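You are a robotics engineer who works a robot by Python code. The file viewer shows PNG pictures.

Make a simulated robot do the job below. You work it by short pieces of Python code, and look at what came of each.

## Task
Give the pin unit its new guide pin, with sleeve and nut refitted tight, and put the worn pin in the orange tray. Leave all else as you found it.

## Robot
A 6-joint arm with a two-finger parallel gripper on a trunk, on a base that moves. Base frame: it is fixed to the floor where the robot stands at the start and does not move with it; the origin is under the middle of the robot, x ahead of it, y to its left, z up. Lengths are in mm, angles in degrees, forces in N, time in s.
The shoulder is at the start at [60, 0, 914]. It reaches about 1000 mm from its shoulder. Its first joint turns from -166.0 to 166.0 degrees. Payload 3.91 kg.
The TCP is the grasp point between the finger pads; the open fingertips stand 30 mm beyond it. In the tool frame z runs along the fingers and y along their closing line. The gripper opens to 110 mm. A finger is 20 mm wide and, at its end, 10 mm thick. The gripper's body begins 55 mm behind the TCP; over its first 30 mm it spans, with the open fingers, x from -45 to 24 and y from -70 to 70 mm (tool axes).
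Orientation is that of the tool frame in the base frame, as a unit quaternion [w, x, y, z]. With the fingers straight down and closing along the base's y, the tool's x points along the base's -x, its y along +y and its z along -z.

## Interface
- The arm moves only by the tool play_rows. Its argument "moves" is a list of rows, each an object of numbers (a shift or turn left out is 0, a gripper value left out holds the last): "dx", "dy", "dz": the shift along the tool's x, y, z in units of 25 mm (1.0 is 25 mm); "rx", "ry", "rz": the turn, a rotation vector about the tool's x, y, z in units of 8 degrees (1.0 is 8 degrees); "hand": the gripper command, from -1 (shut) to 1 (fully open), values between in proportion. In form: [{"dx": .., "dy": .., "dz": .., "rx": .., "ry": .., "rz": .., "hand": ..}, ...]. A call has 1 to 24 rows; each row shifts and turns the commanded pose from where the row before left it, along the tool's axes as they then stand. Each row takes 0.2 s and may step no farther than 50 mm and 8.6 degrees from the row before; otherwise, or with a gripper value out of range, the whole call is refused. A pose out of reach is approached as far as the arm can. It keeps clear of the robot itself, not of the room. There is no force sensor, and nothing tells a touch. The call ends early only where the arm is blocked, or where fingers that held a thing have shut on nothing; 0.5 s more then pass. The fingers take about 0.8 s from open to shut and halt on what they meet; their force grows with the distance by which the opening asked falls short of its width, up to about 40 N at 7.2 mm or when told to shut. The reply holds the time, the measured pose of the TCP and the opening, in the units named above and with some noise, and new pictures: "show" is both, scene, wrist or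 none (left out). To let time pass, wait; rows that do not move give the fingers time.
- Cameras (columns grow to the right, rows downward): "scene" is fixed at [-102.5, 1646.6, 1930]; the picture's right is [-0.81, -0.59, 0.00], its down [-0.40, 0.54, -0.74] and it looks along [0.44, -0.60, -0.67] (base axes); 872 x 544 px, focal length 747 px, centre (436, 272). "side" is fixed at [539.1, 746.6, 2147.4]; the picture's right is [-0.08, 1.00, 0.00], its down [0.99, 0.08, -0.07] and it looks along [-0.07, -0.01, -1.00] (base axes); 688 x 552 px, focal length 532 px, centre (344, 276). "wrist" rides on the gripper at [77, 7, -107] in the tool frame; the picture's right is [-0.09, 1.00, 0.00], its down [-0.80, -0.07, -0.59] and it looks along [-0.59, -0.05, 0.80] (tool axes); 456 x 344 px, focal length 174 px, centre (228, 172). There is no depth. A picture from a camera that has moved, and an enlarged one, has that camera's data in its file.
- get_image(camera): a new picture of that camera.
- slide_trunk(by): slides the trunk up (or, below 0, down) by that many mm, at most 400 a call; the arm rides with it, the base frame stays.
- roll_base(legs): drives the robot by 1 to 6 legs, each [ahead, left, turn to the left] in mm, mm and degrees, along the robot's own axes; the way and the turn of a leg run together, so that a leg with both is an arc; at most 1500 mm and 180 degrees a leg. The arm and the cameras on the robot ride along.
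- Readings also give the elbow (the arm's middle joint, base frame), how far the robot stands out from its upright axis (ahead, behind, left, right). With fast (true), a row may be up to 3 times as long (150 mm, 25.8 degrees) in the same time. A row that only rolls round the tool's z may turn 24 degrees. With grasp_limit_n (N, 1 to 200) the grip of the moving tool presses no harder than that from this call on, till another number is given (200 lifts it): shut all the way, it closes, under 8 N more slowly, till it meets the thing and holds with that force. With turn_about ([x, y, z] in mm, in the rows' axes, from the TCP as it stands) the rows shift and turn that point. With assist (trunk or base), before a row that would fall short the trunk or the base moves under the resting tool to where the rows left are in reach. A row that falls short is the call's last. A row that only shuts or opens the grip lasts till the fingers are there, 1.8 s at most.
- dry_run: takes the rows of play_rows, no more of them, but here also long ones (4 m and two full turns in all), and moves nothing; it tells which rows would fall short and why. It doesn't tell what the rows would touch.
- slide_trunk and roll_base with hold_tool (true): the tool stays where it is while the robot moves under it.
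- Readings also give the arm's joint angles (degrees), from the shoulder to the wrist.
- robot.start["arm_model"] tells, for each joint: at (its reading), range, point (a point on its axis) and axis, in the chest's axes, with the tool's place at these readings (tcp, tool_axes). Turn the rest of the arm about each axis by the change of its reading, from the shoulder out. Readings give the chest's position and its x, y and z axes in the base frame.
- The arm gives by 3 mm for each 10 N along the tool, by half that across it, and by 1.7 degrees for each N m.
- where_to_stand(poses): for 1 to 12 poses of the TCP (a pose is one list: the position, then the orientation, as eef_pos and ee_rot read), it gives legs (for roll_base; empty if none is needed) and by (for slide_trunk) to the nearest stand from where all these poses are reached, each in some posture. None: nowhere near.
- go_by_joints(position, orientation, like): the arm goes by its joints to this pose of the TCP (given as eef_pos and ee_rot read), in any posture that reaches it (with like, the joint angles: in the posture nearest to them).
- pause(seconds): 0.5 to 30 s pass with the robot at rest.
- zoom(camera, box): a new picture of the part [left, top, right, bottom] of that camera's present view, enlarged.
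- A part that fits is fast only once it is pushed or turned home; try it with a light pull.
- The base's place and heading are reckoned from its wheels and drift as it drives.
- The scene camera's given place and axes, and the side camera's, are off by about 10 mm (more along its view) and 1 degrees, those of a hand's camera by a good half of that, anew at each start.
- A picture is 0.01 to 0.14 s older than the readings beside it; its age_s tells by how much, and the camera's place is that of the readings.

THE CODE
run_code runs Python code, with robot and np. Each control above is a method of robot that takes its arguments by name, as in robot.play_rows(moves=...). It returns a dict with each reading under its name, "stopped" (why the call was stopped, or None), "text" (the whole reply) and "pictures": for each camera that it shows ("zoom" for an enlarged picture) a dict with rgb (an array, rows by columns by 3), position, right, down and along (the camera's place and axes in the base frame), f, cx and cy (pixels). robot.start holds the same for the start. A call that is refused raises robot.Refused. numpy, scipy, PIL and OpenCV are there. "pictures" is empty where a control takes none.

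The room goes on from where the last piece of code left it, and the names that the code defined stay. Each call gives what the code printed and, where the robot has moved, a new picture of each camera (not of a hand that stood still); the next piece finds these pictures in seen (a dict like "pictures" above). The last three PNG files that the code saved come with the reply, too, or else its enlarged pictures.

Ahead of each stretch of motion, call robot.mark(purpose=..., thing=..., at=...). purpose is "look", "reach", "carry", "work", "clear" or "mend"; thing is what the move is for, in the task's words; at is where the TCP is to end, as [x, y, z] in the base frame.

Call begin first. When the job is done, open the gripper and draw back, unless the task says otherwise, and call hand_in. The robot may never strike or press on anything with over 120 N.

Request:
begin()

```text
The code runs in /workdir/runs/start0.
time_s: 0.0
eef_pos: [433.3, -111.8, 1065.7]
ee_rot: [0.001, 0.0, 1.0, -0.001]
grip_width: 110.0
joint angles: [7.1, 10.2, 0.0, 83.6, 0.0, 86.2, -7.1]
elbow: [85.5, -3.6, 1345.9]
trunk travel left (down, up): [-329.0, 211.0]
robot x, y, heading: [-2.0, -1.6, 0.0]
stands out: [478.0, 280.0, 280.0, 280.0]
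chest position: [-0.2, -0.2, 913.9]
chest axes: [[1.0, 0.0, -0.0004], [0.0, 1.0, 0.0002], [0.0004, -0.0002, 1.0]]
at 0 s; pictures: scene, wrist, side
```

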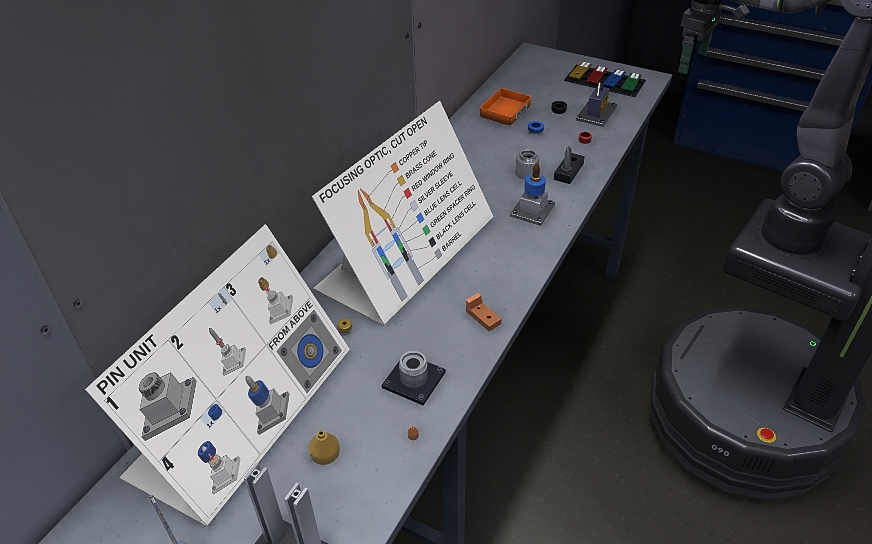

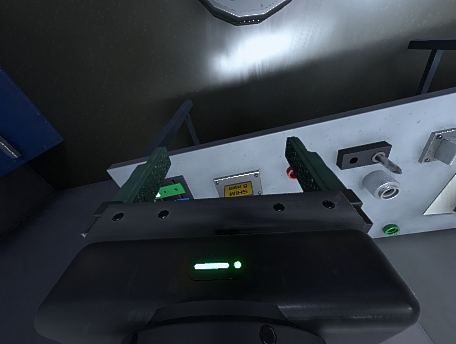

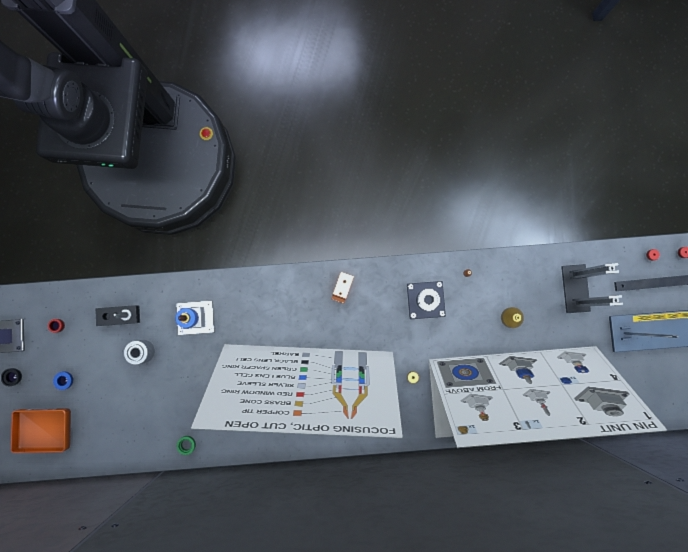

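```python
from PIL import Image
def sv(p,name):
    Image.fromarray(p['rgb'].astype('uint8')).save(name)
def Z(cam,box,name):
    r=robot.zoom(camera=cam,box=box)
    p=r['pictures']['zoom']; sv(p,name); return p
p=Z('scene',[80,215,360,530],'a.png'); print(p['rgb'].shape,{k:v for k,v in p.items() if k!='rgb'})
p=Z('scene',[490,130,610,235],'b.png')
p=Z('side',[85,285,225,385],'c.png')
print(robot.start.keys()); print(robot.start['arm_model'])
print(robot.start['text'])
```

```text
(544, 872, 3) {'position': array([-102.5, 1646.6, 1930. ]), 'right': array([-0.8059, -0.592 ,  0.    ]), 'down': array([-0.3991,  0.5433, -0.7386]), 'along': array([ 0.4373, -0.5953, -0.6741]), 'f': 1290.6, 'cx': 753.0, 'cy': 98.4, 'age_s': 0.071}
dict_keys(['stopped', 'text', 'time_s', 'eef_pos', 'ee_rot', 'grip_width', 'joint angles', 'elbow', 'trunk travel left (down, up)', 'robot x, y, heading', 'stands out', 'chest position', 'chest axes', 'pictures', 'arm_model'])
{'at': [7.11, 10.22, 0.0, 83.58, 0.0, 86.2, -7.1], 'range': [[-164.0, 164.0], [-84.0, 118.0], [0.0, 0.0], [2.0, 152.0], [-164.0, 164.0], [-115.0, 115.0], [-172.0, 172.0]], 'point': [[59.7, 0.1, -179.9], [59.6, 0.2, 0.1], [82.3, -2.6, 127.1], [86.3, -3.1, 432.2], [197.1, -16.9, 374.7], [431.4, -111.8, 358.7], [431.5, -111.8, 288.7]], 'axis': [[0.0004, -0.0002, -1.0], [0.1238, 0.9923, -0.0001], [0.0, 0.0, 0.0], [0.1238, 0.9923, -0.0001], [0.9902, -0.1235, -0.0658], [0.1238, 0.9923, -0.0002], [0.0004, -0.0003, -1.0]], 'slides': [False, False, False, False, False, False, False], 'tcp': [431.5, -111.8, 153.7], 'tool_axes': [[-1.0, 0.0001, -0.0004], [0.0001, 1.0, -0.0003], [0.0004, -0.0003, -1.0]]}
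time_s: 0.0
eef_pos: [433.3, -111.8, 1065.7]
ee_rot: [0.001, 0.0, 1.0, -0.001]
grip_width: 110.0
joint angles: [7.1, 10.2, 0.0, 83.6, 0.0, 86.2, -7.1]
elbow: [85.5, -3.6, 1345.9]
trunk travel left (down, up): [-329.0, 211.0]
robot x, y, heading: [-2.0, -1.6, 0.0]
stands out: [478.0, 280.0, 280.0, 280.0]
chest position: [-0.2, -0.2, 913.9]
chest axes: [[1.0, 0.0, -0.0004], [0.0, 1.0, 0.0002], [0.0004, -0.0002, 1.0]]
at 0 s; pictures: a.png, b.png, c.png
```

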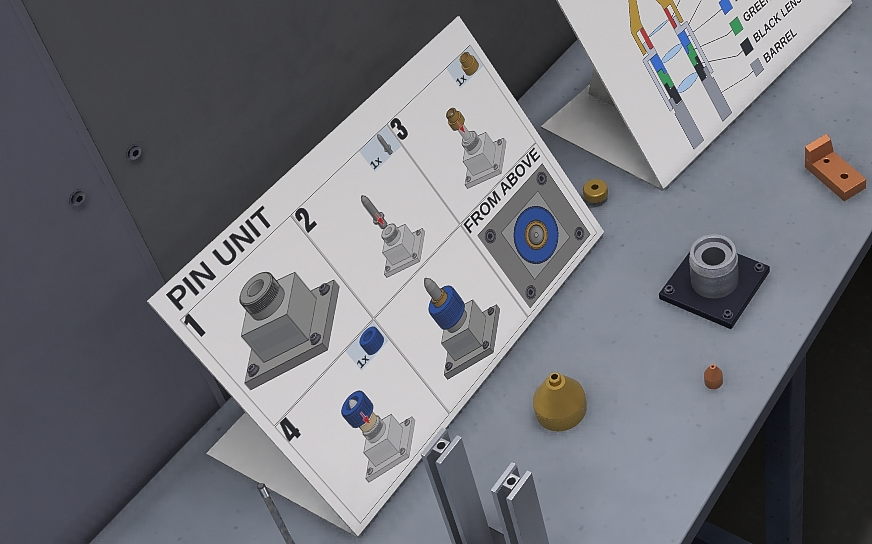

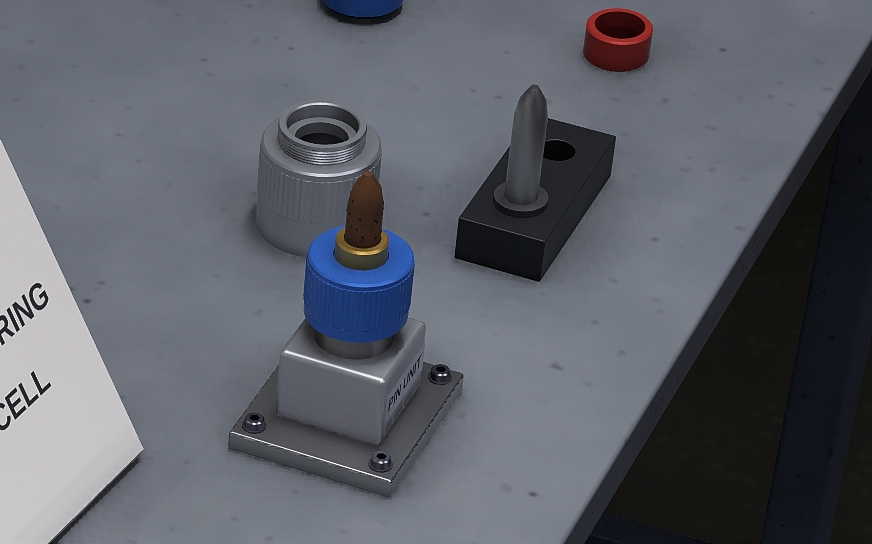

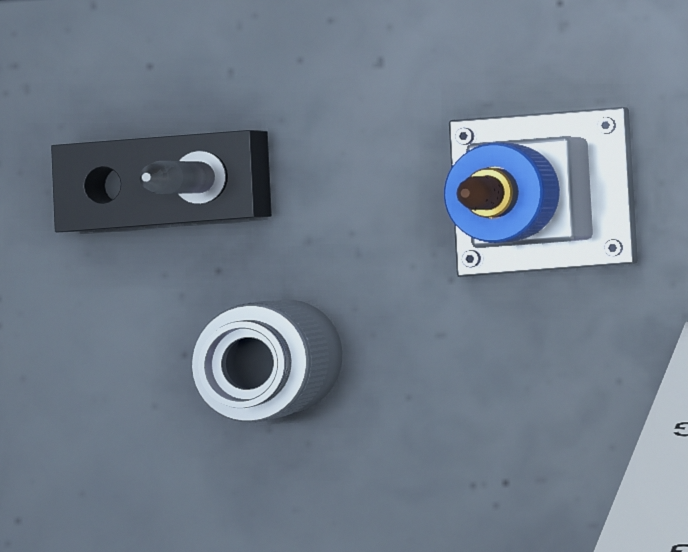

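```python
p=Z('scene',[185,230,315,380],'a.png')
p=Z('scene',[170,360,300,500],'b.png')
p=Z('side',[430,335,670,455],'c.png')
```

```text
at 0 s; pictures: a.png, b.png, c.png
```

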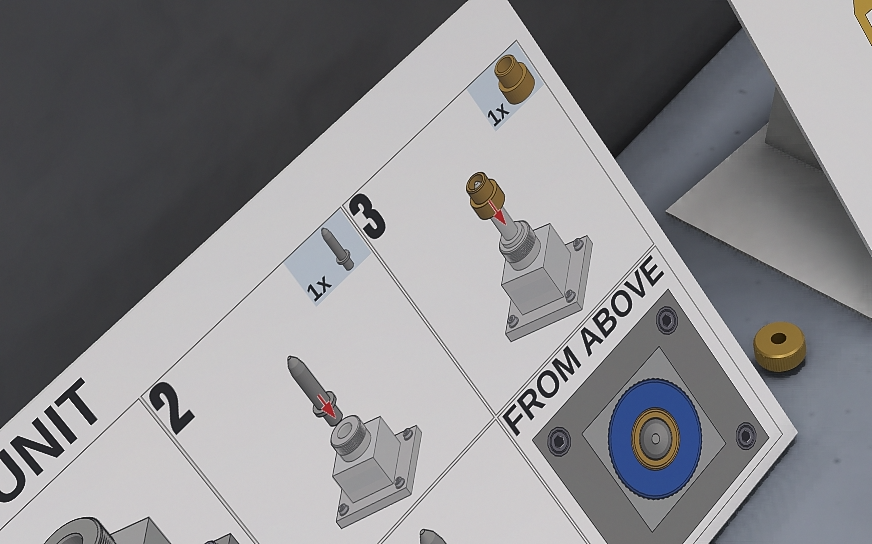

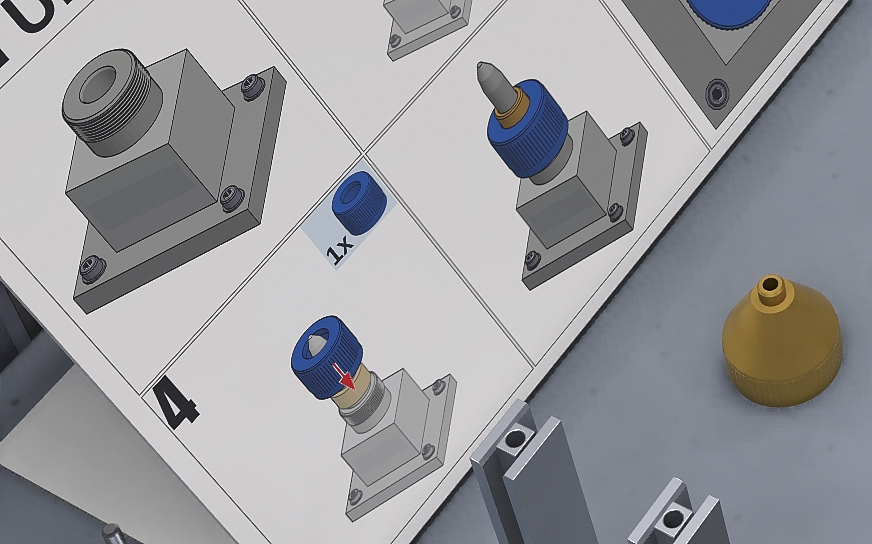

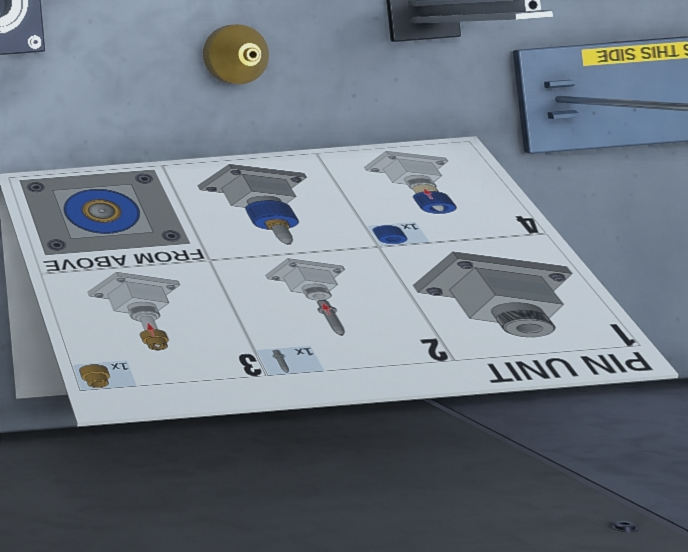

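```python
P={}
P['sc_unit']=Z('scene',[472,155,592,230],'a.png')
P['sd_unit']=Z('side',[155,285,235,349],'b.png')
P['sd_new']=Z('side',[80,285,160,349],'c.png')
for k,p in P.items(): print(k,{a:v for a,v in p.items() if a!='rgb'})
```

```text
sc_unit {'position': array([-102.5, 1646.6, 1930. ]), 'right': array([-0.8059, -0.592 ,  0.    ]), 'down': array([-0.3991,  0.5433, -0.7386]), 'along': array([ 0.4373, -0.5953, -0.6741]), 'f': 5420.5, 'cx': -260.3, 'cy': 848.6, 'age_s': 0.071}
sd_unit {'position': array([ 539.1,  746.6, 2147.4]), 'right': array([-0.081 ,  0.9967,  0.    ]), 'down': array([ 0.9941,  0.0808, -0.0721]), 'along': array([-0.0719, -0.0058, -0.9974]), 'f': 4576.2, 'cx': 1625.4, 'cy': -76.6, 'age_s': 0.081}
sd_new {'position': array([ 539.1,  746.6, 2147.4]), 'right': array([-0.081 ,  0.9967,  0.    ]), 'down': array([ 0.9941,  0.0808, -0.0721]), 'along': array([-0.0719, -0.0058, -0.9974]), 'f': 4576.2, 'cx': 2270.4, 'cy': -76.6, 'age_s': 0.081}
at 0 s; pictures: a.png, b.png, c.png
```

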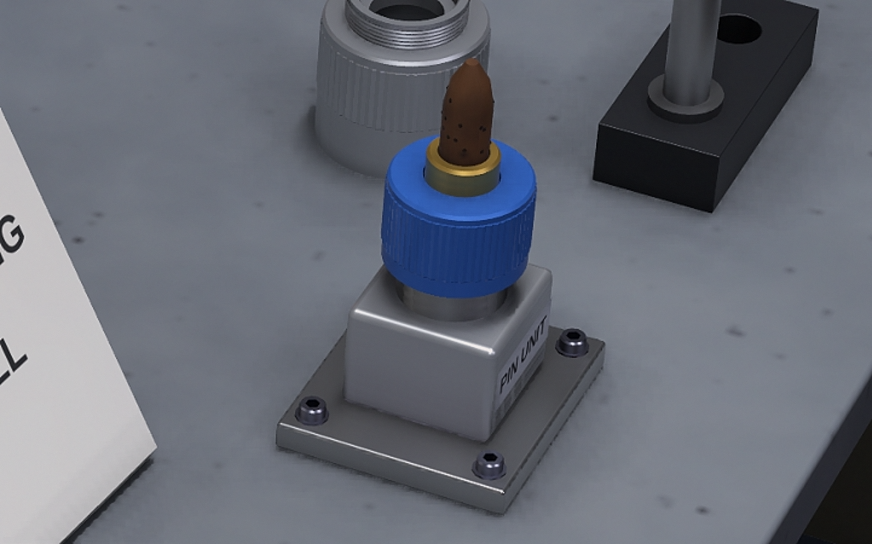

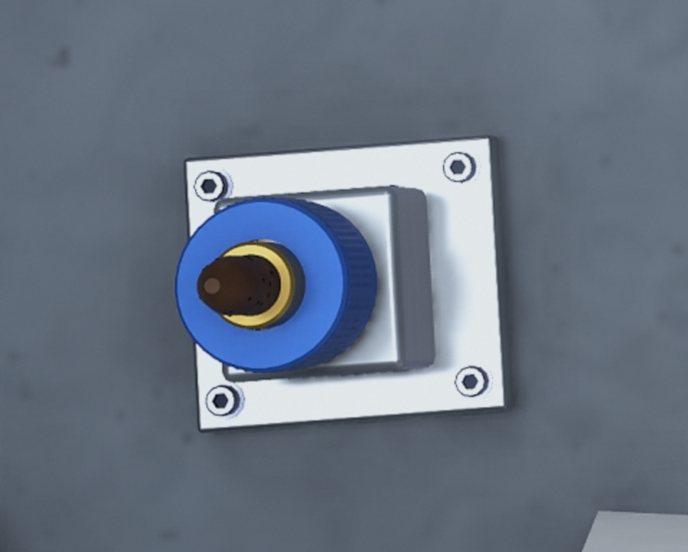

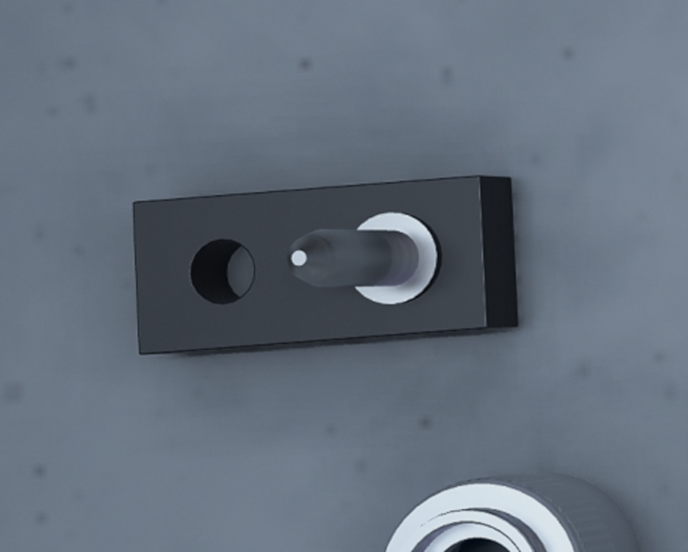

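```python
def ray(p,u,v):
    d=np.array(p['along'])+np.array(p['right'])*(u-p['cx'])/p['f']+np.array(p['down'])*(v-p['cy'])/p['f']
    return np.array(p['position'],float),d/np.linalg.norm(d)
def proj(p,X):
    d=np.array(X,float)-p['position']; z=d@p['along']
    return np.array([p['cx']+p['f']*(d@p['right'])/z,p['cy']+p['f']*(d@p['down'])/z]).T
def tri(*rs):
    A=np.zeros((3,3));b=np.zeros(3)
    for o,d in rs:
        M=np.eye(3)-np.outer(d,d);A+=M;b+=M@o
    X=np.linalg.solve(A,b)
    return X,[float(np.linalg.norm(np.cross(X-o,d))) for o,d in rs]
def onz(p,u,v,z):
    o,d=ray(p,u,v); return o+d*(z-o[2])/d[2]
np.set_printoptions(precision=2,suppress=True)
for n,a,b in [('s1',(489,461),(457,167)),('s2',(312,405),(469,381)),('s3',(573,336),(208,186)),('tip',(472,61),(211,286)),('c1',(503,491),(490,138)),('c2',(277,421),(504,406)),('c3',(605,341),(185,159))]:
    print(n,tri(ray(P['sc_unit'],*a),ray(P['sd_unit'],*b)))
P['sc_new']=Z('scene',[510,125,630,200],'a.png')
P['sc_tray']=Z('scene',[465,50,665,175],'b.png')
P['sd_tray']=Z('side',[0,290,220,466],'c.png')
```

```text
s1 (array([528.76, 404.76, 843.48]), [15.00946297122287, 15.00946297122318])
s2 (array([589.11, 414.88, 845.4 ]), [14.633386626843064, 14.633386626843105])
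s3 (array([539.12, 334.97, 846.36]), [15.882482886603126, 15.88248288660306])
tip (array([564.41, 376.65, 967.81]), [14.674474517486283, 14.67447451748643])
c1 (array([519.36, 412.29, 840.38]), [15.481376016757448, 15.481376016757524])
c2 (array([595.72, 424.82, 842.11]), [14.367674311054897, 14.367674311054884])
c3 (array([531.82, 326.17, 842.09]), [16.13988134892024, 16.13988134892023])
at 0 s; pictures: a.png, b.png, c.png
```

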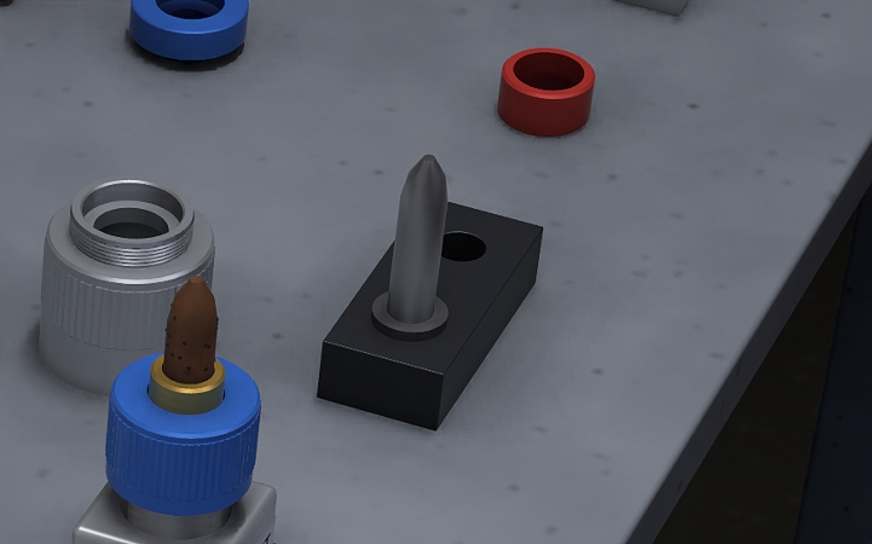

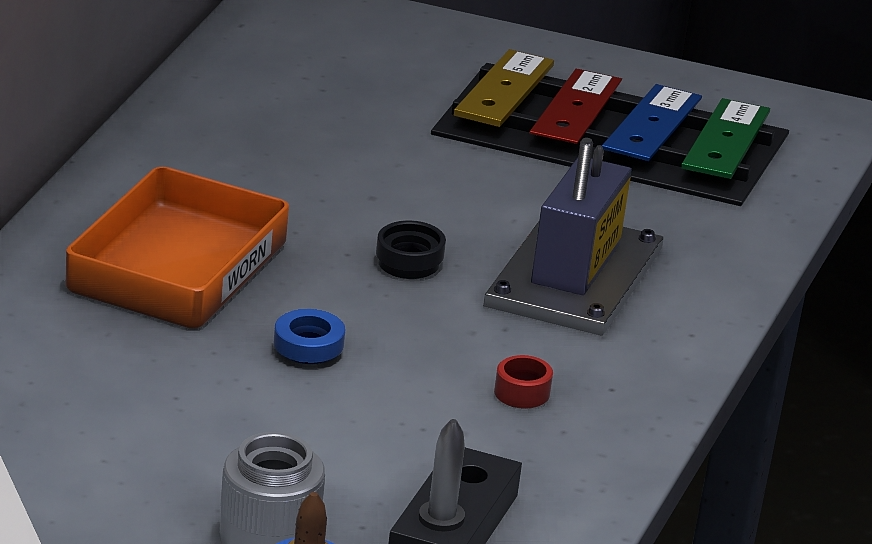

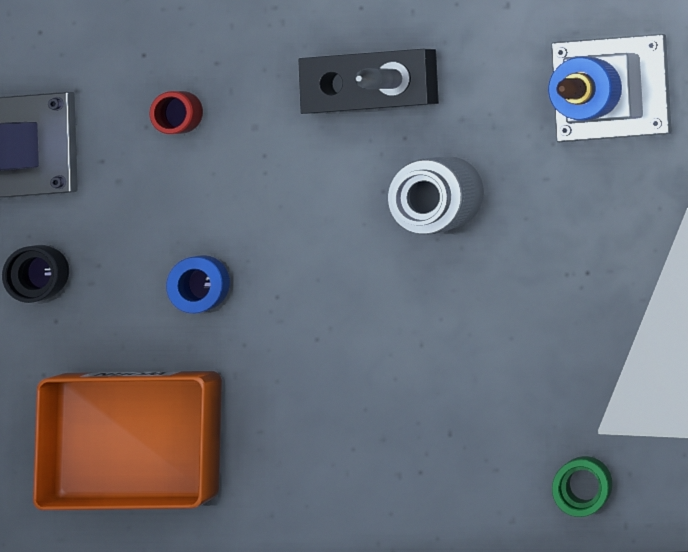

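```python
P['w0a']=Z('wrist',[320,115,456,218],'a.png')
P['w0b']=Z('wrist',[130,110,330,240],'b.png')
P['sc_g0']=Z('scene',[640,0,760,90],'c.png')
for k in ['w0a','w0b','sc_g0']: print(k,P[k]['rgb'].shape,{a:v for a,v in P[k].items() if a!='rgb'})
```

```text
w0a (344, 456, 3) {'position': array([ 353.9, -104.4, 1175.6]), 'right': array([0.09, 1.  , 0.  ]), 'down': array([ 0.8 , -0.07,  0.59]), 'along': array([ 0.59, -0.05, -0.8 ]), 'f': 580.6, 'cx': -305.5, 'cy': 190.4, 'age_s': 0.047}
w0b (344, 456, 3) {'position': array([ 353.9, -104.4, 1175.6]), 'right': array([0.09, 1.  , 0.  ]), 'down': array([ 0.8 , -0.07,  0.59]), 'along': array([ 0.59, -0.05, -0.8 ]), 'f': 396.4, 'cx': 223.4, 'cy': 165.2, 'age_s': 0.047}
sc_g0 (544, 872, 3) {'position': array([-102.5, 1646.6, 1930. ]), 'right': array([-0.81, -0.59,  0.  ]), 'down': array([-0.4 ,  0.54, -0.74]), 'along': array([ 0.44, -0.6 , -0.67]), 'f': 4517.1, 'cx': -1159.7, 'cy': 1644.1, 'age_s': 0.071}
at 0 s; pictures: a.png, b.png, c.png
```

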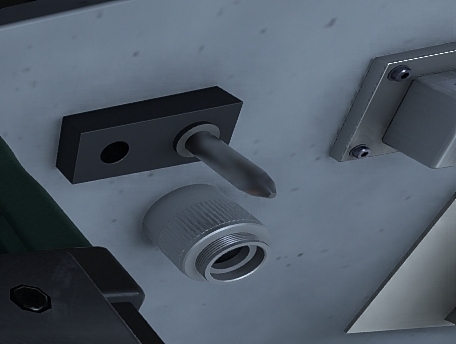

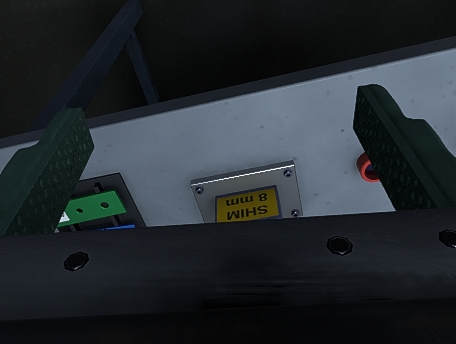

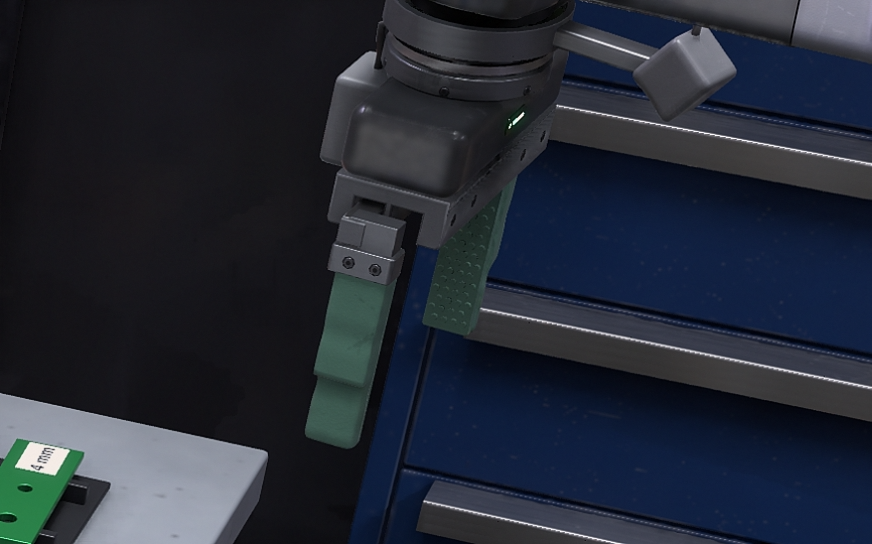

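```python
np.set_printoptions(precision=4,suppress=True)
for i in range(4):
    r=robot.get_image(camera='wrist')
    print({k:v for k,v in r.items() if k not in('pictures','text')})
    p=r['pictures']['wrist'];print({a:v for a,v in p.items() if a!='rgb'})
q=[0,0,1,0]
print(robot.where_to_stand(poses=[[565,375,930]+q,[565,375,1100]+q,[570,190,880]+q,[850,0,900]+q,[850,0,1050]+q])['text'])
```

```text
{'stopped': None, 'taken': ''}
{'position': array([ 353.9, -104.4, 1175.6]), 'right': array([0.0881, 0.9961, 0.0011]), 'down': array([ 0.8005, -0.0714,  0.5949]), 'along': array([ 0.5927, -0.0515, -0.8038]), 'f': 173.8, 'cx': 228.0, 'cy': 172.0, 'age_s': 0.047}
{'stopped': None, 'taken': ''}
{'position': array([ 353.9, -104.4, 1175.6]), 'right': array([0.0881, 0.9961, 0.0011]), 'down': array([ 0.8005, -0.0714,  0.5949]), 'along': array([ 0.5927, -0.0515, -0.8038]), 'f': 173.8, 'cx': 228.0, 'cy': 172.0, 'age_s': 0.047}
{'stopped': None, 'taken': ''}
{'position': array([ 353.9, -104.4, 1175.6]), 'right': array([0.0881, 0.9961, 0.0011]), 'down': array([ 0.8005, -0.0714,  0.5949]), 'along': array([ 0.5927, -0.0515, -0.8038]), 'f': 173.8, 'cx': 228.0, 'cy': 172.0, 'age_s': 0.047}
{'stopped': None, 'taken': ''}
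{'position': array([ 353.9, -104.4, 1175.6]), 'right': array([0.0881, 0.9961, 0.0011]), 'down': array([ 0.8005, -0.0714,  0.5949]), 'along': array([ 0.5927, -0.0515, -0.8038]), 'f': 173.8, 'cx': 228.0, 'cy': 172.0, 'age_s': 0.047}
legs: [[225.0, 0.0, 0.0]]
by: 100.0
at 0 s; pictures: scene, wrist, side
```

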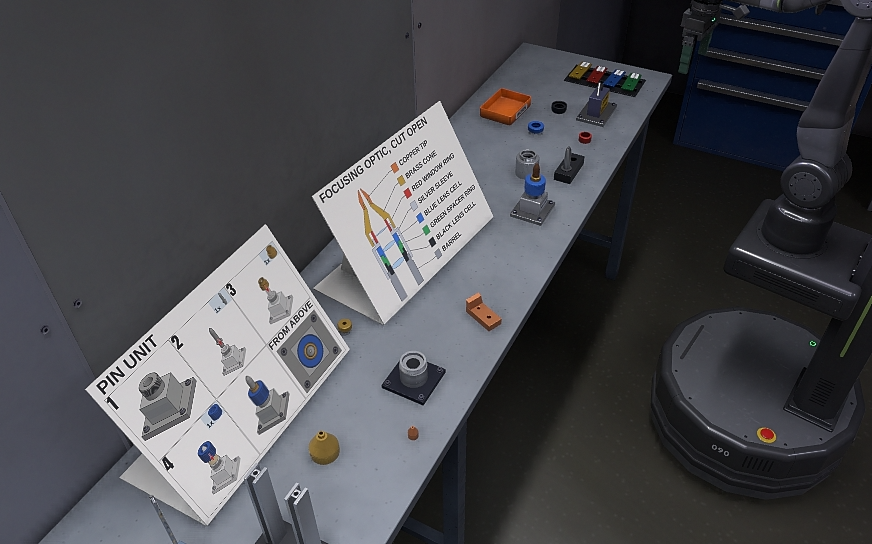

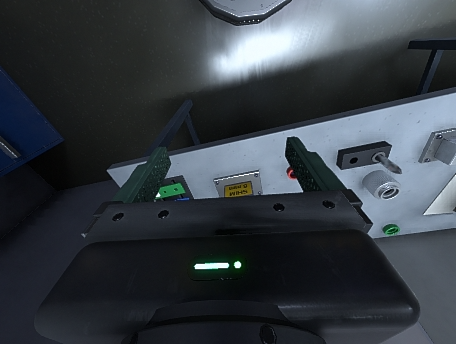

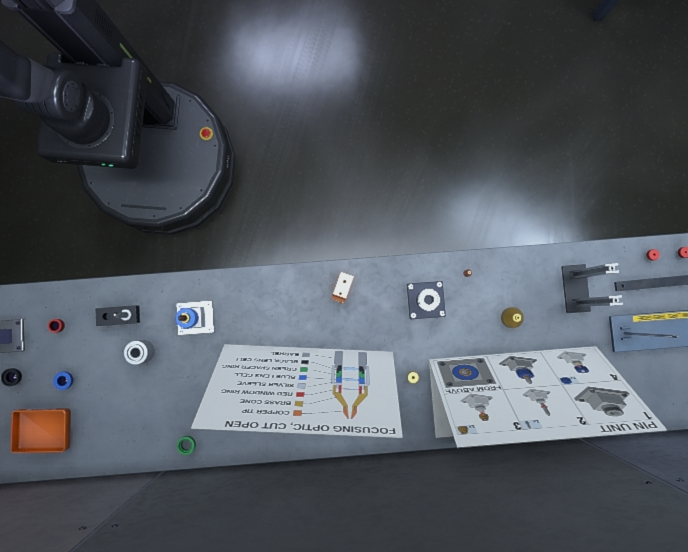

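```python
P['sc_b']=Z('scene',[300,280,520,470],'a.png')
P['sd_b']=Z('side',[320,250,540,400],'b.png')
P['sc_base']=Z('scene',[640,290,872,510],'c.png')
```

```text
at 0 s; pictures: a.png, b.png, c.png
```

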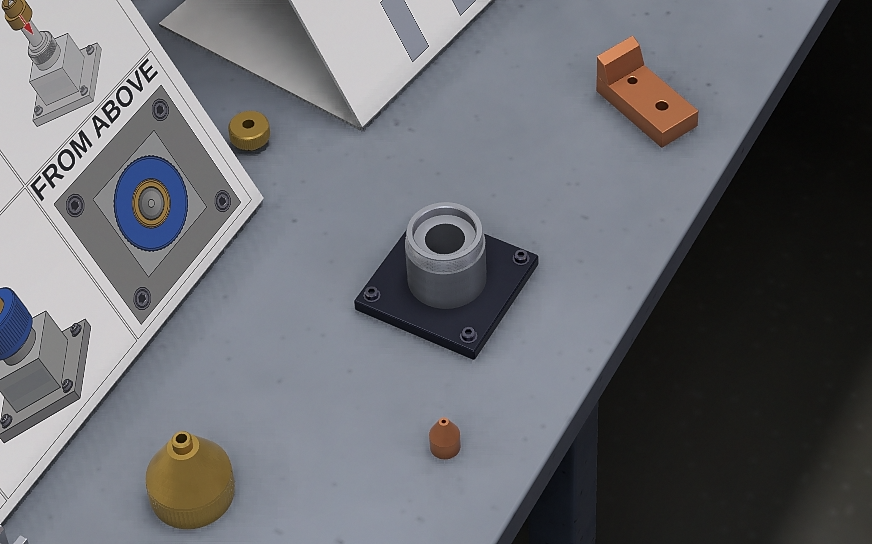

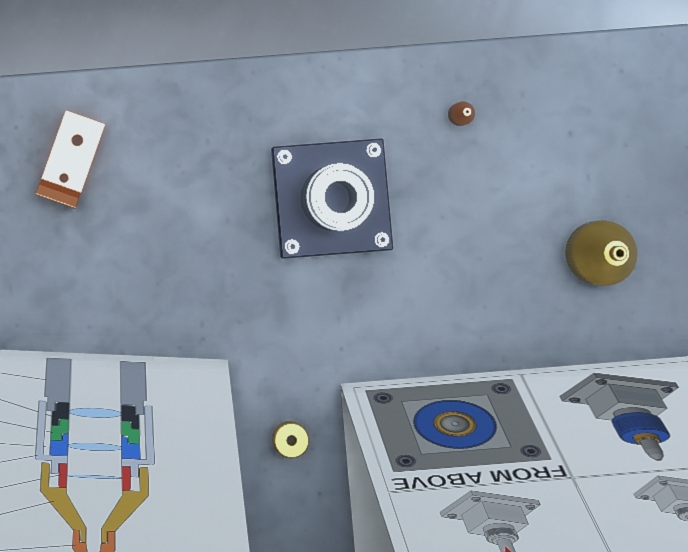

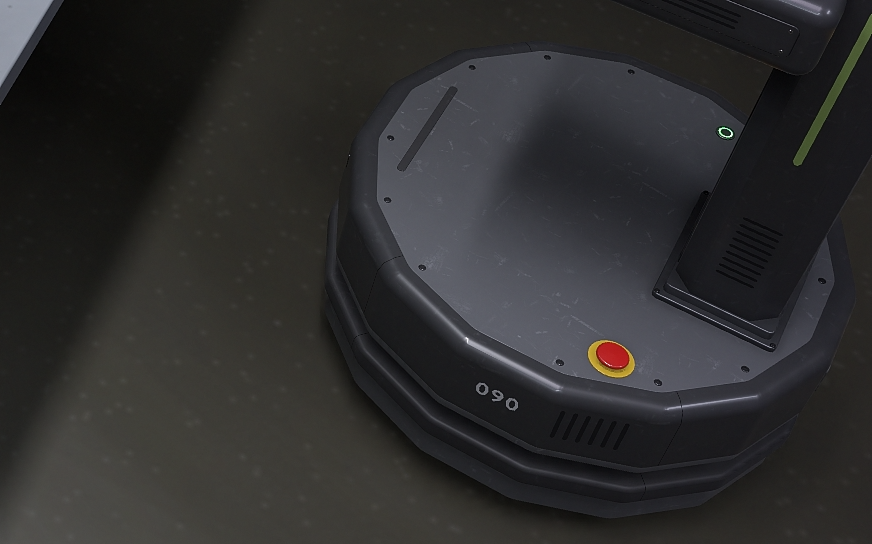

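```python
P['sd_base']=Z('side',[30,50,250,240],'a.png')
```

```text
at 0 s; pictures: a.png
```

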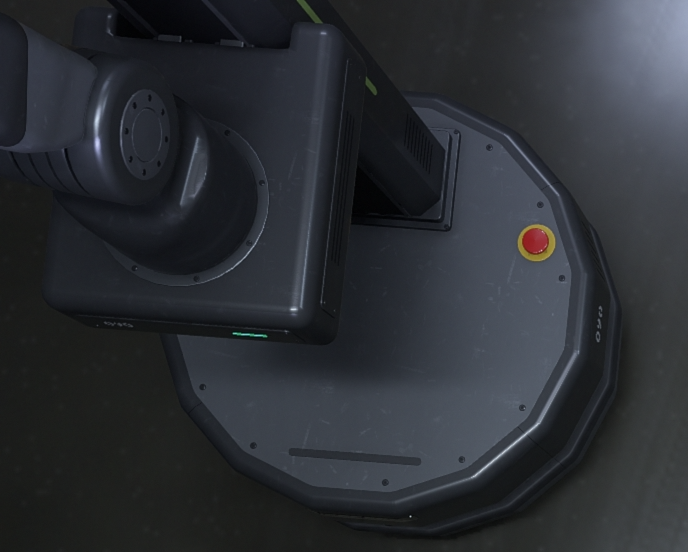

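```python
from scipy.spatial.transform import Rotation as Rot
from scipy.optimize import least_squares
def camname(k): return 'scene' if k.startswith('sc') else 'side' if k.startswith('sd') else 'wrist'
def corr(p,c):
    R=np.array([p['right'],p['down'],p['along']]).T
    U,_,Vt=np.linalg.svd(R);R=U@Vt
    R2=R@Rot.from_rotvec(np.radians(c[3:6])).as_matrix()
    q=dict(p);q['position']=np.array(p['position'])+R@c[:3];q['right'],q['down'],q['along']=R2.T
    return q
OBS={
's1':{'sc_unit':(489,459),'sd_unit':(457,167)},
's2':{'sc_unit':(312,404),'sd_unit':(469,381)},
's3':{'sc_unit':(573,335),'sd_unit':(208,186),'w0a':(404,74)},
's4':{'sd_unit':(220,401),'w0a':(364,153)},
'otip':{'sc_unit':(472,61),'sd_unit':(211,286)},
'ntip':{'sc_new':(429,157),'sd_new':(299,258),'w0a':(273,195)},
'b1':{'sc_new':(443,374),'sd_new':(480,176),'w0a':(243,101)},
'b2':{'sc_new':(323,342),'sd_new':(486,327)},
'b3':{'sc_new':(543,226),'sd_new':(134,202),'w0a':(80,132)},
'b4':{'sd_new':(140,354),'w0a':(72,184)},
'bh':{'sc_new':(463,246),'sd_new':(223,271),'w0a':(114,152)},
'b1t':{'sc_new':(436,430),'sd_new':(511,177),'w0a':(217,86)},
'h1':{'sc_tray':(597,307),'sd_tray':(53,103),'w0b':(288,172)},
'h2':{'sc_tray':(503,285),'sd_tray':(56,182),'w0b':(296,213)},
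'o1':{'sc_b':(468,332),'sd_b':(375,150)},
'o2':{'sc_b':(371,291),'sd_b':(383,240)},
'o3':{'sc_b':(521,254),'sd_b':(285,157)},
'ct':{'sc_b':(443,421),'sd_b':(467,112)},
'bc':{'sc_b':(181,438),'sd_b':(620,253)},
'bn':{'sc_b':(248,124),'sd_b':(291,440)},
'cu':{'sc_b':(661,105),'sd_b':(77,140)},
'r1':{'sc_base':(390,138),'sd_base':(385,482)},
'r2':{'sc_base':(387,200),'sd_base':(461,459)},
'r3':{'sc_base':(422,267),'sd_base':(522,407)},
'r4':{'sc_base':(559,362),'sd_base':(562,278)},
'r5':{'sc_base':(658,382),'sd_base':(540,204)},
'r6':{'sc_base':(745,369),'sd_base':(489,147)},
'r7':{'sc_base':(472,67),'sd_base':(253,445)},
'r8':{'sc_base':(547,57),'sd_base':(202,387)},
}
T0=np.array([432.3,-111.8,1066.7])
KN=[('sc_g0',(424,323),T0+[10,-55,30],10),('sc_g0',(468,336),T0+[-10,-55,30],10),('sc_g0',(305,437),T0+[10,65,30]*1,10),('sc_g0',(355,448),T0+[-10,65,30],10)]
KN=[(k,uv,np.array([X[0],X[1],T0[2]-30]),s) for k,uv,X,s in KN]
def BA():
    names=list(OBS)
    X0=[tri(*[ray(P[k],*uv) for k,uv in OBS[n].items()])[0] for n in names]
    def res(x):
        C={'scene':x[0:6],'side':x[6:12],'wrist':x[12:18]}
        X=dict(zip(names,x[18:].reshape(-1,3)))
        Q={k:corr(P[k],C[camname(k)]) for k in P}
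        r=[]
        for n in names:
            for k,uv in OBS[n].items(): r+=list((proj(Q[k],X[n])-uv)/1.2)
        for k,uv,Xk,s in KN: r+=list((proj(Q[k],Xk)-uv)/s)
        for c,s in (('scene',1),('side',1),('wrist',.55)): r+=list(C[c]/(s*np.array([7,7,12,.7,.7,.7])))
        for g in (['s1','s2','s3','s4'],['b1','b2','b3','b4','bh'],['o1','o2','o3'],['h1','h2'],['r%d'%i for i in range(1,9)]):
            z=np.array([X[n][2] for n in g]); r+=list((z-z.mean())/.2)
        rr=np.array([np.hypot(*X['r%d'%i][:2]) for i in range(1,9)]); r+=list((rr-rr.mean())/.7)
        return np.array(r)
    s=least_squares(res,np.r_[np.zeros(18),np.ravel(X0)],x_scale='jac')
    x=s.x; cov=np.linalg.inv(s.jac.T@s.jac); sd=np.sqrt(np.diag(cov))
    return {'scene':x[0:6],'side':x[6:12],'wrist':x[12:18]},dict(zip(names,x[18:].reshape(-1,3))),s,dict(zip(names,sd[18:].reshape(-1,3)))
np.set_printoptions(precision=2,suppress=True)
C,X,s,SD=BA();print(C,s.cost,np.abs(s.fun).max())
for n in X: print(n,X[n],SD[n])
```

```text
{'scene': array([-1.51, -3.8 ,  5.93, -0.43, -0.96,  0.3 ]), 'side': array([  2.39,   0.04, -16.22,  -0.  ,   0.25,   0.21]), 'wrist': array([ 0.71, -0.56, -7.46,  0.2 ,  0.  , -0.09])} 11.535992015884862 1.6619502080885695
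s1 [540.73 414.52 832.06] [2.51 2.42 2.93]
s2 [602.06 423.8  832.09] [2.77 2.5  2.93]
s3 [551.74 342.89 832.11] [2.43 2.34 2.93]
s4 [613.21 352.59 832.1 ] [2.68 2.44 2.93]
otip [576.79 383.52 953.9 ] [2.53 2.58 2.72]
ntip [582.17 217.48 908.07] [2.32 2.34 2.63]
b1 [557.04 238.35 841.22] [2.29 2.23 2.79]
b2 [600.01 244.84 841.15] [2.47 2.3  2.79]
b3 [572.17 139.88 841.21] [2.24 2.24 2.79]
b4 [615.4  146.58 841.22] [2.43 2.31 2.79]
bh [589.58 167.42 841.24] [2.34 2.26 2.79]
b1t [556.98 238.4  817.94] [2.3  2.23 2.92]
h1 [622.97 -55.22 830.82] [2.44 2.59 2.97]
h2 [684.68 -45.15 830.81] [2.71 2.72 2.97]
o1 [446.86 988.19 833.29] [3.67 4.12 3.56]
o2 [518.22 999.12 833.29] [3.93 4.18 3.56]
o3 [457.94 916.59 833.29] [3.51 3.86 3.56]
ct [ 412.04 1057.45  844.56] [3.79 4.38 3.83]
bc [ 514.94 1174.79  875.29] [4.4  4.89 3.85]
bn [681.31 936.44 835.91] [4.32 4.08 3.66]
cu [457.91 749.9  834.57] [3.06 3.3  3.59]
r1 [236.57  41.5  247.26] [1.42 1.6  5.92]
r2 [199.95 133.3  247.26] [1.52 1.41 5.92]
r3 [128.59 202.77 247.27] [1.54 1.29 5.92]
r4 [-40.21 236.8  247.27] [1.5  1.45 5.92]
r5 [-133.42  199.79  247.27] [1.45 1.7  5.93]
r6 [-202.63  128.75  247.26] [1.31 1.96 5.93]
r7 [ 202.79 -128.51  247.26] [1.45 1.57 5.92]
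r8 [ 133.77 -199.65  247.27] [1.52 1.4  5.92]
at 0 s; pictures: none, as the robot has not moved
```

```python
import cv2
def Q(k): return corr(P[k],C[camname(k)])
def overlay(k,circs,name,box=None,sc=2,pts=[]):
    p=Q(k) if isinstance(k,str) else k
    im=p['rgb'].astype('uint8')
    if box is None: box=[0,0,im.shape[1],im.shape[0]]
    im=cv2.resize(im[box[1]:box[3],box[0]:box[2]],None,fx=sc,fy=sc,interpolation=cv2.INTER_CUBIC).copy()
    a=np.linspace(0,2*np.pi,49)
    for (x,y,z,d) in circs:
        uv=(proj(p,np.c_[x+d/2*np.cos(a),y+d/2*np.sin(a),z+0*a])-box[:2])*sc
        for u,v in uv: cv2.circle(im,(int(round(u)),int(round(v))),1,(255,0,0),-1)
    for Xp in pts:
        u,v=(proj(p,Xp)-box[:2])*sc; cv2.drawMarker(im,(int(round(u)),int(round(v))),(255,255,0),cv2.MARKER_CROSS,9,1)
    Image.fromarray(im).save(name)
U=np.array([576.9,383.5]);N=np.array([582.2,217.5])
cs=[(*U,915,46),(*U,885,46),(*U,923,23),(*U,923,16),(*U,865,32),(*N,844,26),(*N,844,16),(*N,890,16),(589.6,167.4,841.2,18)]
overlay('sc_unit',cs,'a.png',[260,30,660,400],2.5)
overlay('sd_unit',cs,'b.png',[150,150,500,420],3)
overlay('sc_new',cs,'c.png',[280,130,580,440],3)
for uv in [(40,378),(204,372),(202,506),(37,505)]: print(onz(Q('sd_tray'),*uv,848))
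for uv in [(287,201),(197,293),(67,251),(160,166)]: print(onz(Q('sc_tray'),*uv,848))
```

```text
[833.83 -29.52 848.  ]
[819.58  96.66 848.  ]
[921.06 106.8  848.  ]
[929.96 -20.08 848.  ]
[837.31 -29.   848.  ]
[823.65 100.86 848.  ]
[918.86 105.99 848.  ]
[929.94 -19.61 848.  ]
at 0 s; pictures: a.png, b.png, c.png
```

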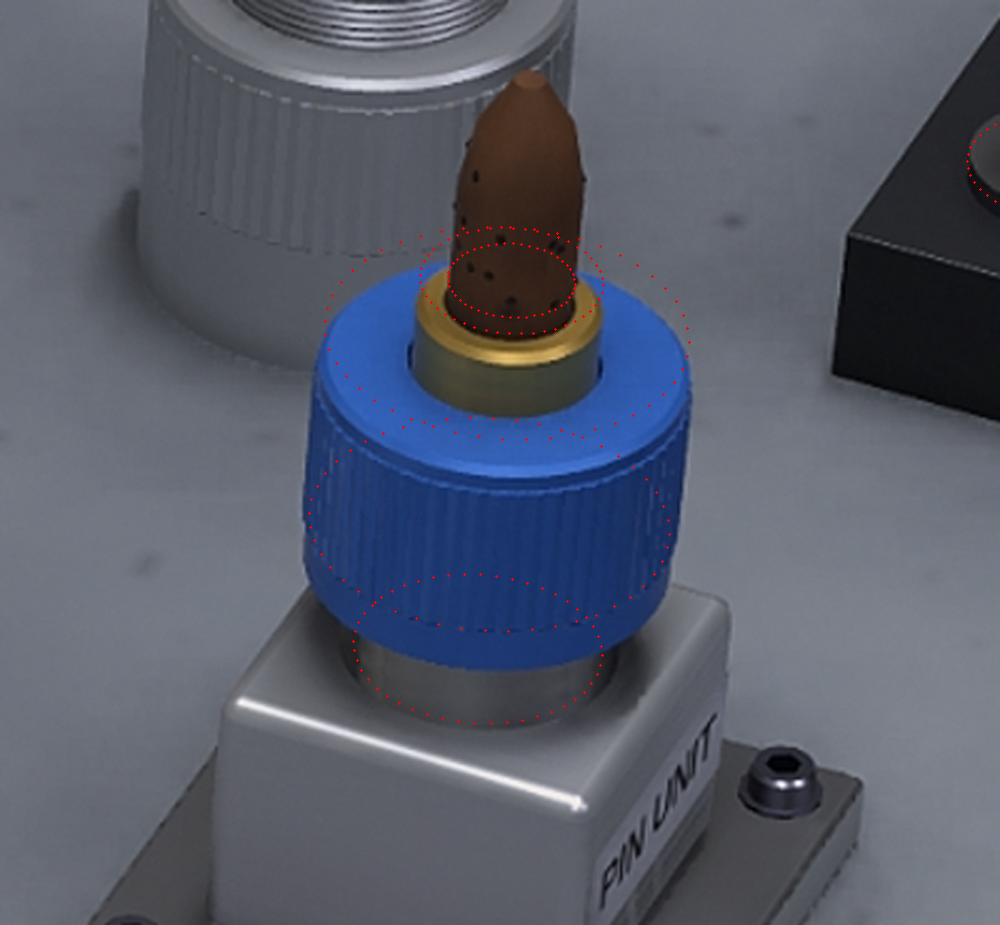

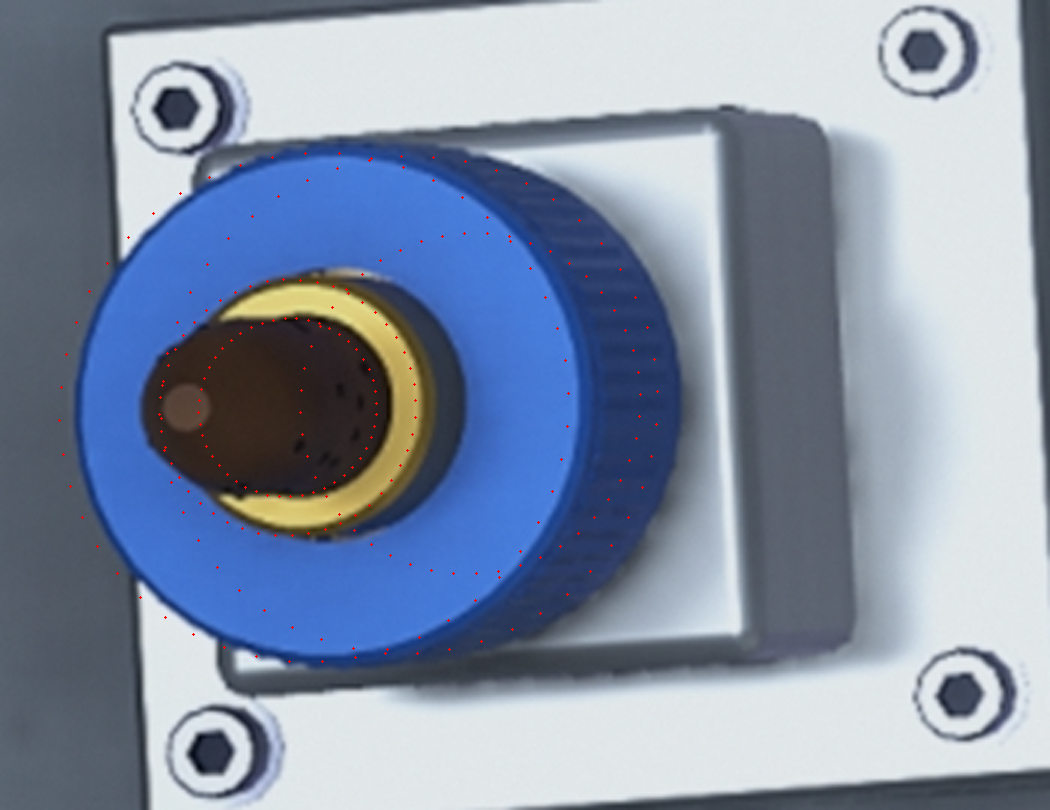

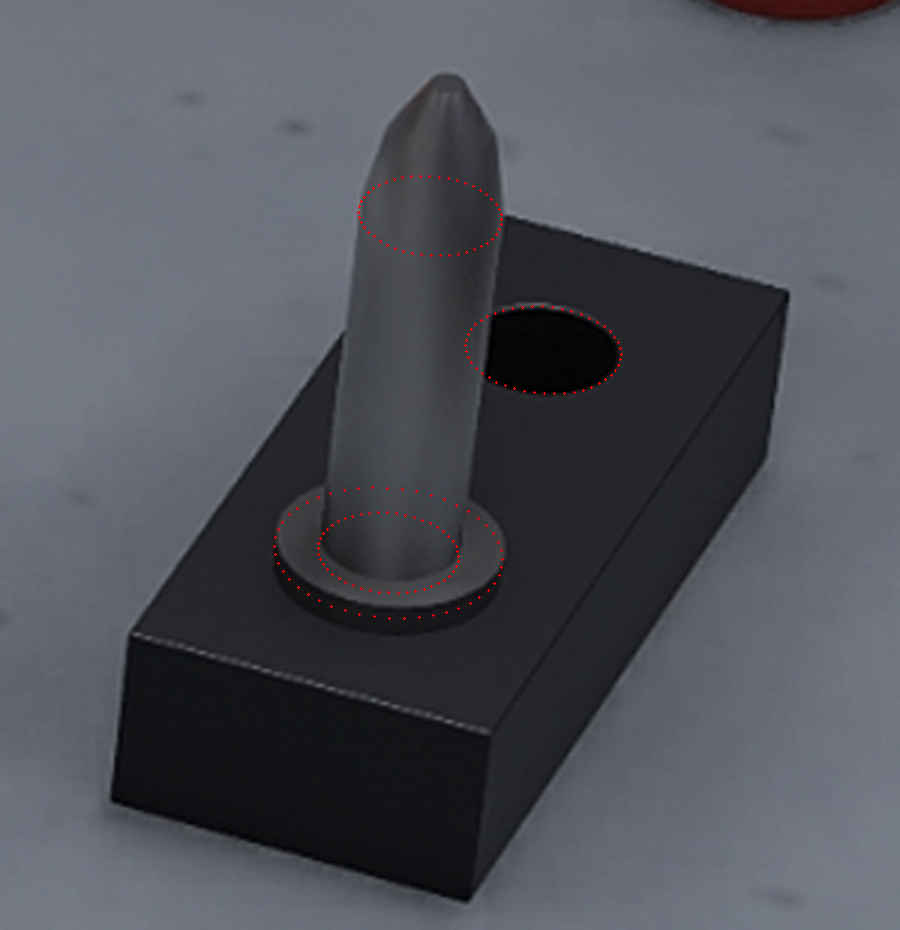

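```python
R0=Rot.from_quat([0,1,0,0])
def ORI(yaw,beta=0): return Rot.from_euler('z',yaw,degrees=True)*R0*Rot.from_euler('y',beta,degrees=True)
def q2R(q): return Rot.from_quat([q[1],q[2],q[3],q[0]])
def R2q(R): q=R.as_quat(); return [float(q[3]),float(q[0]),float(q[1]),float(q[2])]
def yawof(R):
    x=R.apply([1,0,0]); return np.degrees(np.arctan2(-x[1],-x[0]))
CMD={'p':np.array([432.3,-111.8,1066.7]),'R':ORI(0),'w':110.}
LOG=[]
def torows(poses,p=None,R=None):
    p=CMD['p'] if p is None else p; R=CMD['R'] if R is None else R; rows=[]
    for (p2,R2,w) in poses:
        d=R.inv().apply(np.array(p2)-p)/25; rv=np.degrees((R.inv()*R2).as_rotvec())/8
        row={k:round(float(v),5) for k,v in zip(['dx','dy','dz','rx','ry','rz'],np.r_[d,rv]) if abs(v)>1e-5}
        if w is not None: row['hand']=float(np.clip(w/55-1,-1,1))
        if not row: row={'dx':0.}
        rows.append(row); p=np.array(p2,float);R=R2
    return rows
def chk(rows):
    return len(rows),max(25*np.linalg.norm([r.get(k,0) for k in('dx','dy','dz')]) for r in rows),max(8*np.linalg.norm([r.get(k,0) for k in('rx','ry','rz')]) for r in rows)
def show(r):
    R=q2R(r['ee_rot'])
    print('t',r['time_s'],'pos',r['eef_pos'],'cmd',CMD['p'],'yaw %.1f/%.1f'%(yawof(R),yawof(CMD['R'])),'roterr',np.degrees((R*CMD['R'].inv()).as_rotvec()),'w',r['grip_width'],'J',r['joint angles'],'chest',r['chest position'],'stop',r['stopped'])
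def play(poses,**kw):
    rows=torows(poses); r=robot.play_rows(moves=rows,**kw)
    CMD['p']=np.array(poses[-1][0],float);CMD['R']=poses[-1][1]
    for x in poses:
        if x[2] is not None: CMD['w']=x[2]
    LOG.append((dict(CMD),{k:v for k,v in r.items() if k!='pictures'})); show(r)
    if r['stopped']: print(r['text'])
    return r
def prof(n,ramp=3):
    v=np.minimum(1,np.minimum(np.arange(1,n+1),np.arange(n,0,-1))/(ramp+0.)); return np.cumsum(v)/v.sum()
def curve(pts,rad):
    pts=[np.array(p,float) for p in pts]; out=[pts[0]]
    rad=[rad]*(len(pts)-2) if np.isscalar(rad) else rad
    for i in range(1,len(pts)-1):
        a,b,c=pts[i-1:i+2]; la=np.linalg.norm(a-b);lc=np.linalg.norm(c-b)
        ra=min(rad[i-1],la if i==1 else la/2);rc=min(rad[i-1],lc if i==len(pts)-2 else lc/2)
        A=b+(a-b)/la*ra;B=b+(c-b)/lc*rc
        out+=[(1-t)**2*A+2*t*(1-t)*b+t*t*B for t in np.linspace(0,1,30)]
    out.append(pts[-1]); out=np.array(out); s=np.r_[0,np.cumsum(np.linalg.norm(np.diff(out,axis=0),axis=1))]
    return (lambda u:np.array([np.interp(u*s[-1],s,out[:,k]) for k in range(3)])),s[-1]
def path(pts,n,Rf=None,w=None,rad=40,rw=(0,1),ww=(0,1),ramp=3):
    f,L=curve([CMD['p']]+list(pts),rad); out=[]
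    for u in prof(n,ramp):
        t=float(np.clip((u-rw[0])/(rw[1]-rw[0]),0,1))
        R=CMD['R'] if Rf is None else Rf(t) if callable(Rf) else CMD['R']*Rot.from_rotvec((CMD['R'].inv()*Rf).as_rotvec()*t)
        out.append((f(u),R,(w if (w is not None and u>=ww[0]) else None)))
    return out
ps=path([[*U,1050],[*U,960]],19,Rf=lambda t:ORI(-122*t),w=76,rad=70,rw=(0,.98),ww=(.4,1))
for p_,R_,w_ in ps: print(p_,round(yawof(R_)),w_)
print(chk(torows(ps))); print(robot.dry_run(moves=torows(ps))['text'])
P['sd_full']=seen['side']
for uv in [(0,284),(300,262),(224,345),(191,429),(393,350)]: print(uv,onz(Q('sd_full'),*uv,818))
P['sc_full']=seen['scene']
print(tri(ray(Q('sd_full'),191,429),ray(Q('sc_full'),441,101)))
```

```text
[ 435.49 -100.87 1066.33] -2 None
[ 441.87  -79.02 1065.59] -7 None
[ 451.44  -46.24 1064.49] -15 None
[ 461.01  -13.46 1063.38] -22 None
[ 470.58   19.32 1062.28] -29 None
[ 480.15   52.1  1061.17] -37 None
[ 489.72   84.88 1060.07] -44 None
[ 499.29  117.66 1058.96] -51 76
[ 508.86  150.44 1057.86] -59 76
[ 518.43  183.23 1056.75] -66 76
[ 528.    216.01 1055.65] -73 76
[ 537.57  248.79 1054.54] -81 76
[ 547.14  281.57 1053.44] -88 76
[ 556.71  314.35 1052.33] -95 76
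[ 566.1   346.51 1046.56] -103 76
[ 573.58  372.13 1026.12] -110 76
[576.68 382.73 994.14] -117 76
[576.9  383.5  971.39] -122 76
[576.9 383.5 960. ] -122 76
(19, np.float64(34.167004751477705), np.float64(7.32296))
every row is in reach
(0, 284) [ 530.09 -117.72  818.  ]
(300, 262) [415.85 632.93 818.  ]
(224, 345) [639.12 460.18 818.  ]
(191, 429) [851.53 397.91 818.  ]
(393, 350) [619.   884.09 818.  ]
(array([ 788.64,  465.21, 1081.17]), [2.4117392683800554, 2.411739268380065])
at 0 s; pictures: scene, wrist, side
```

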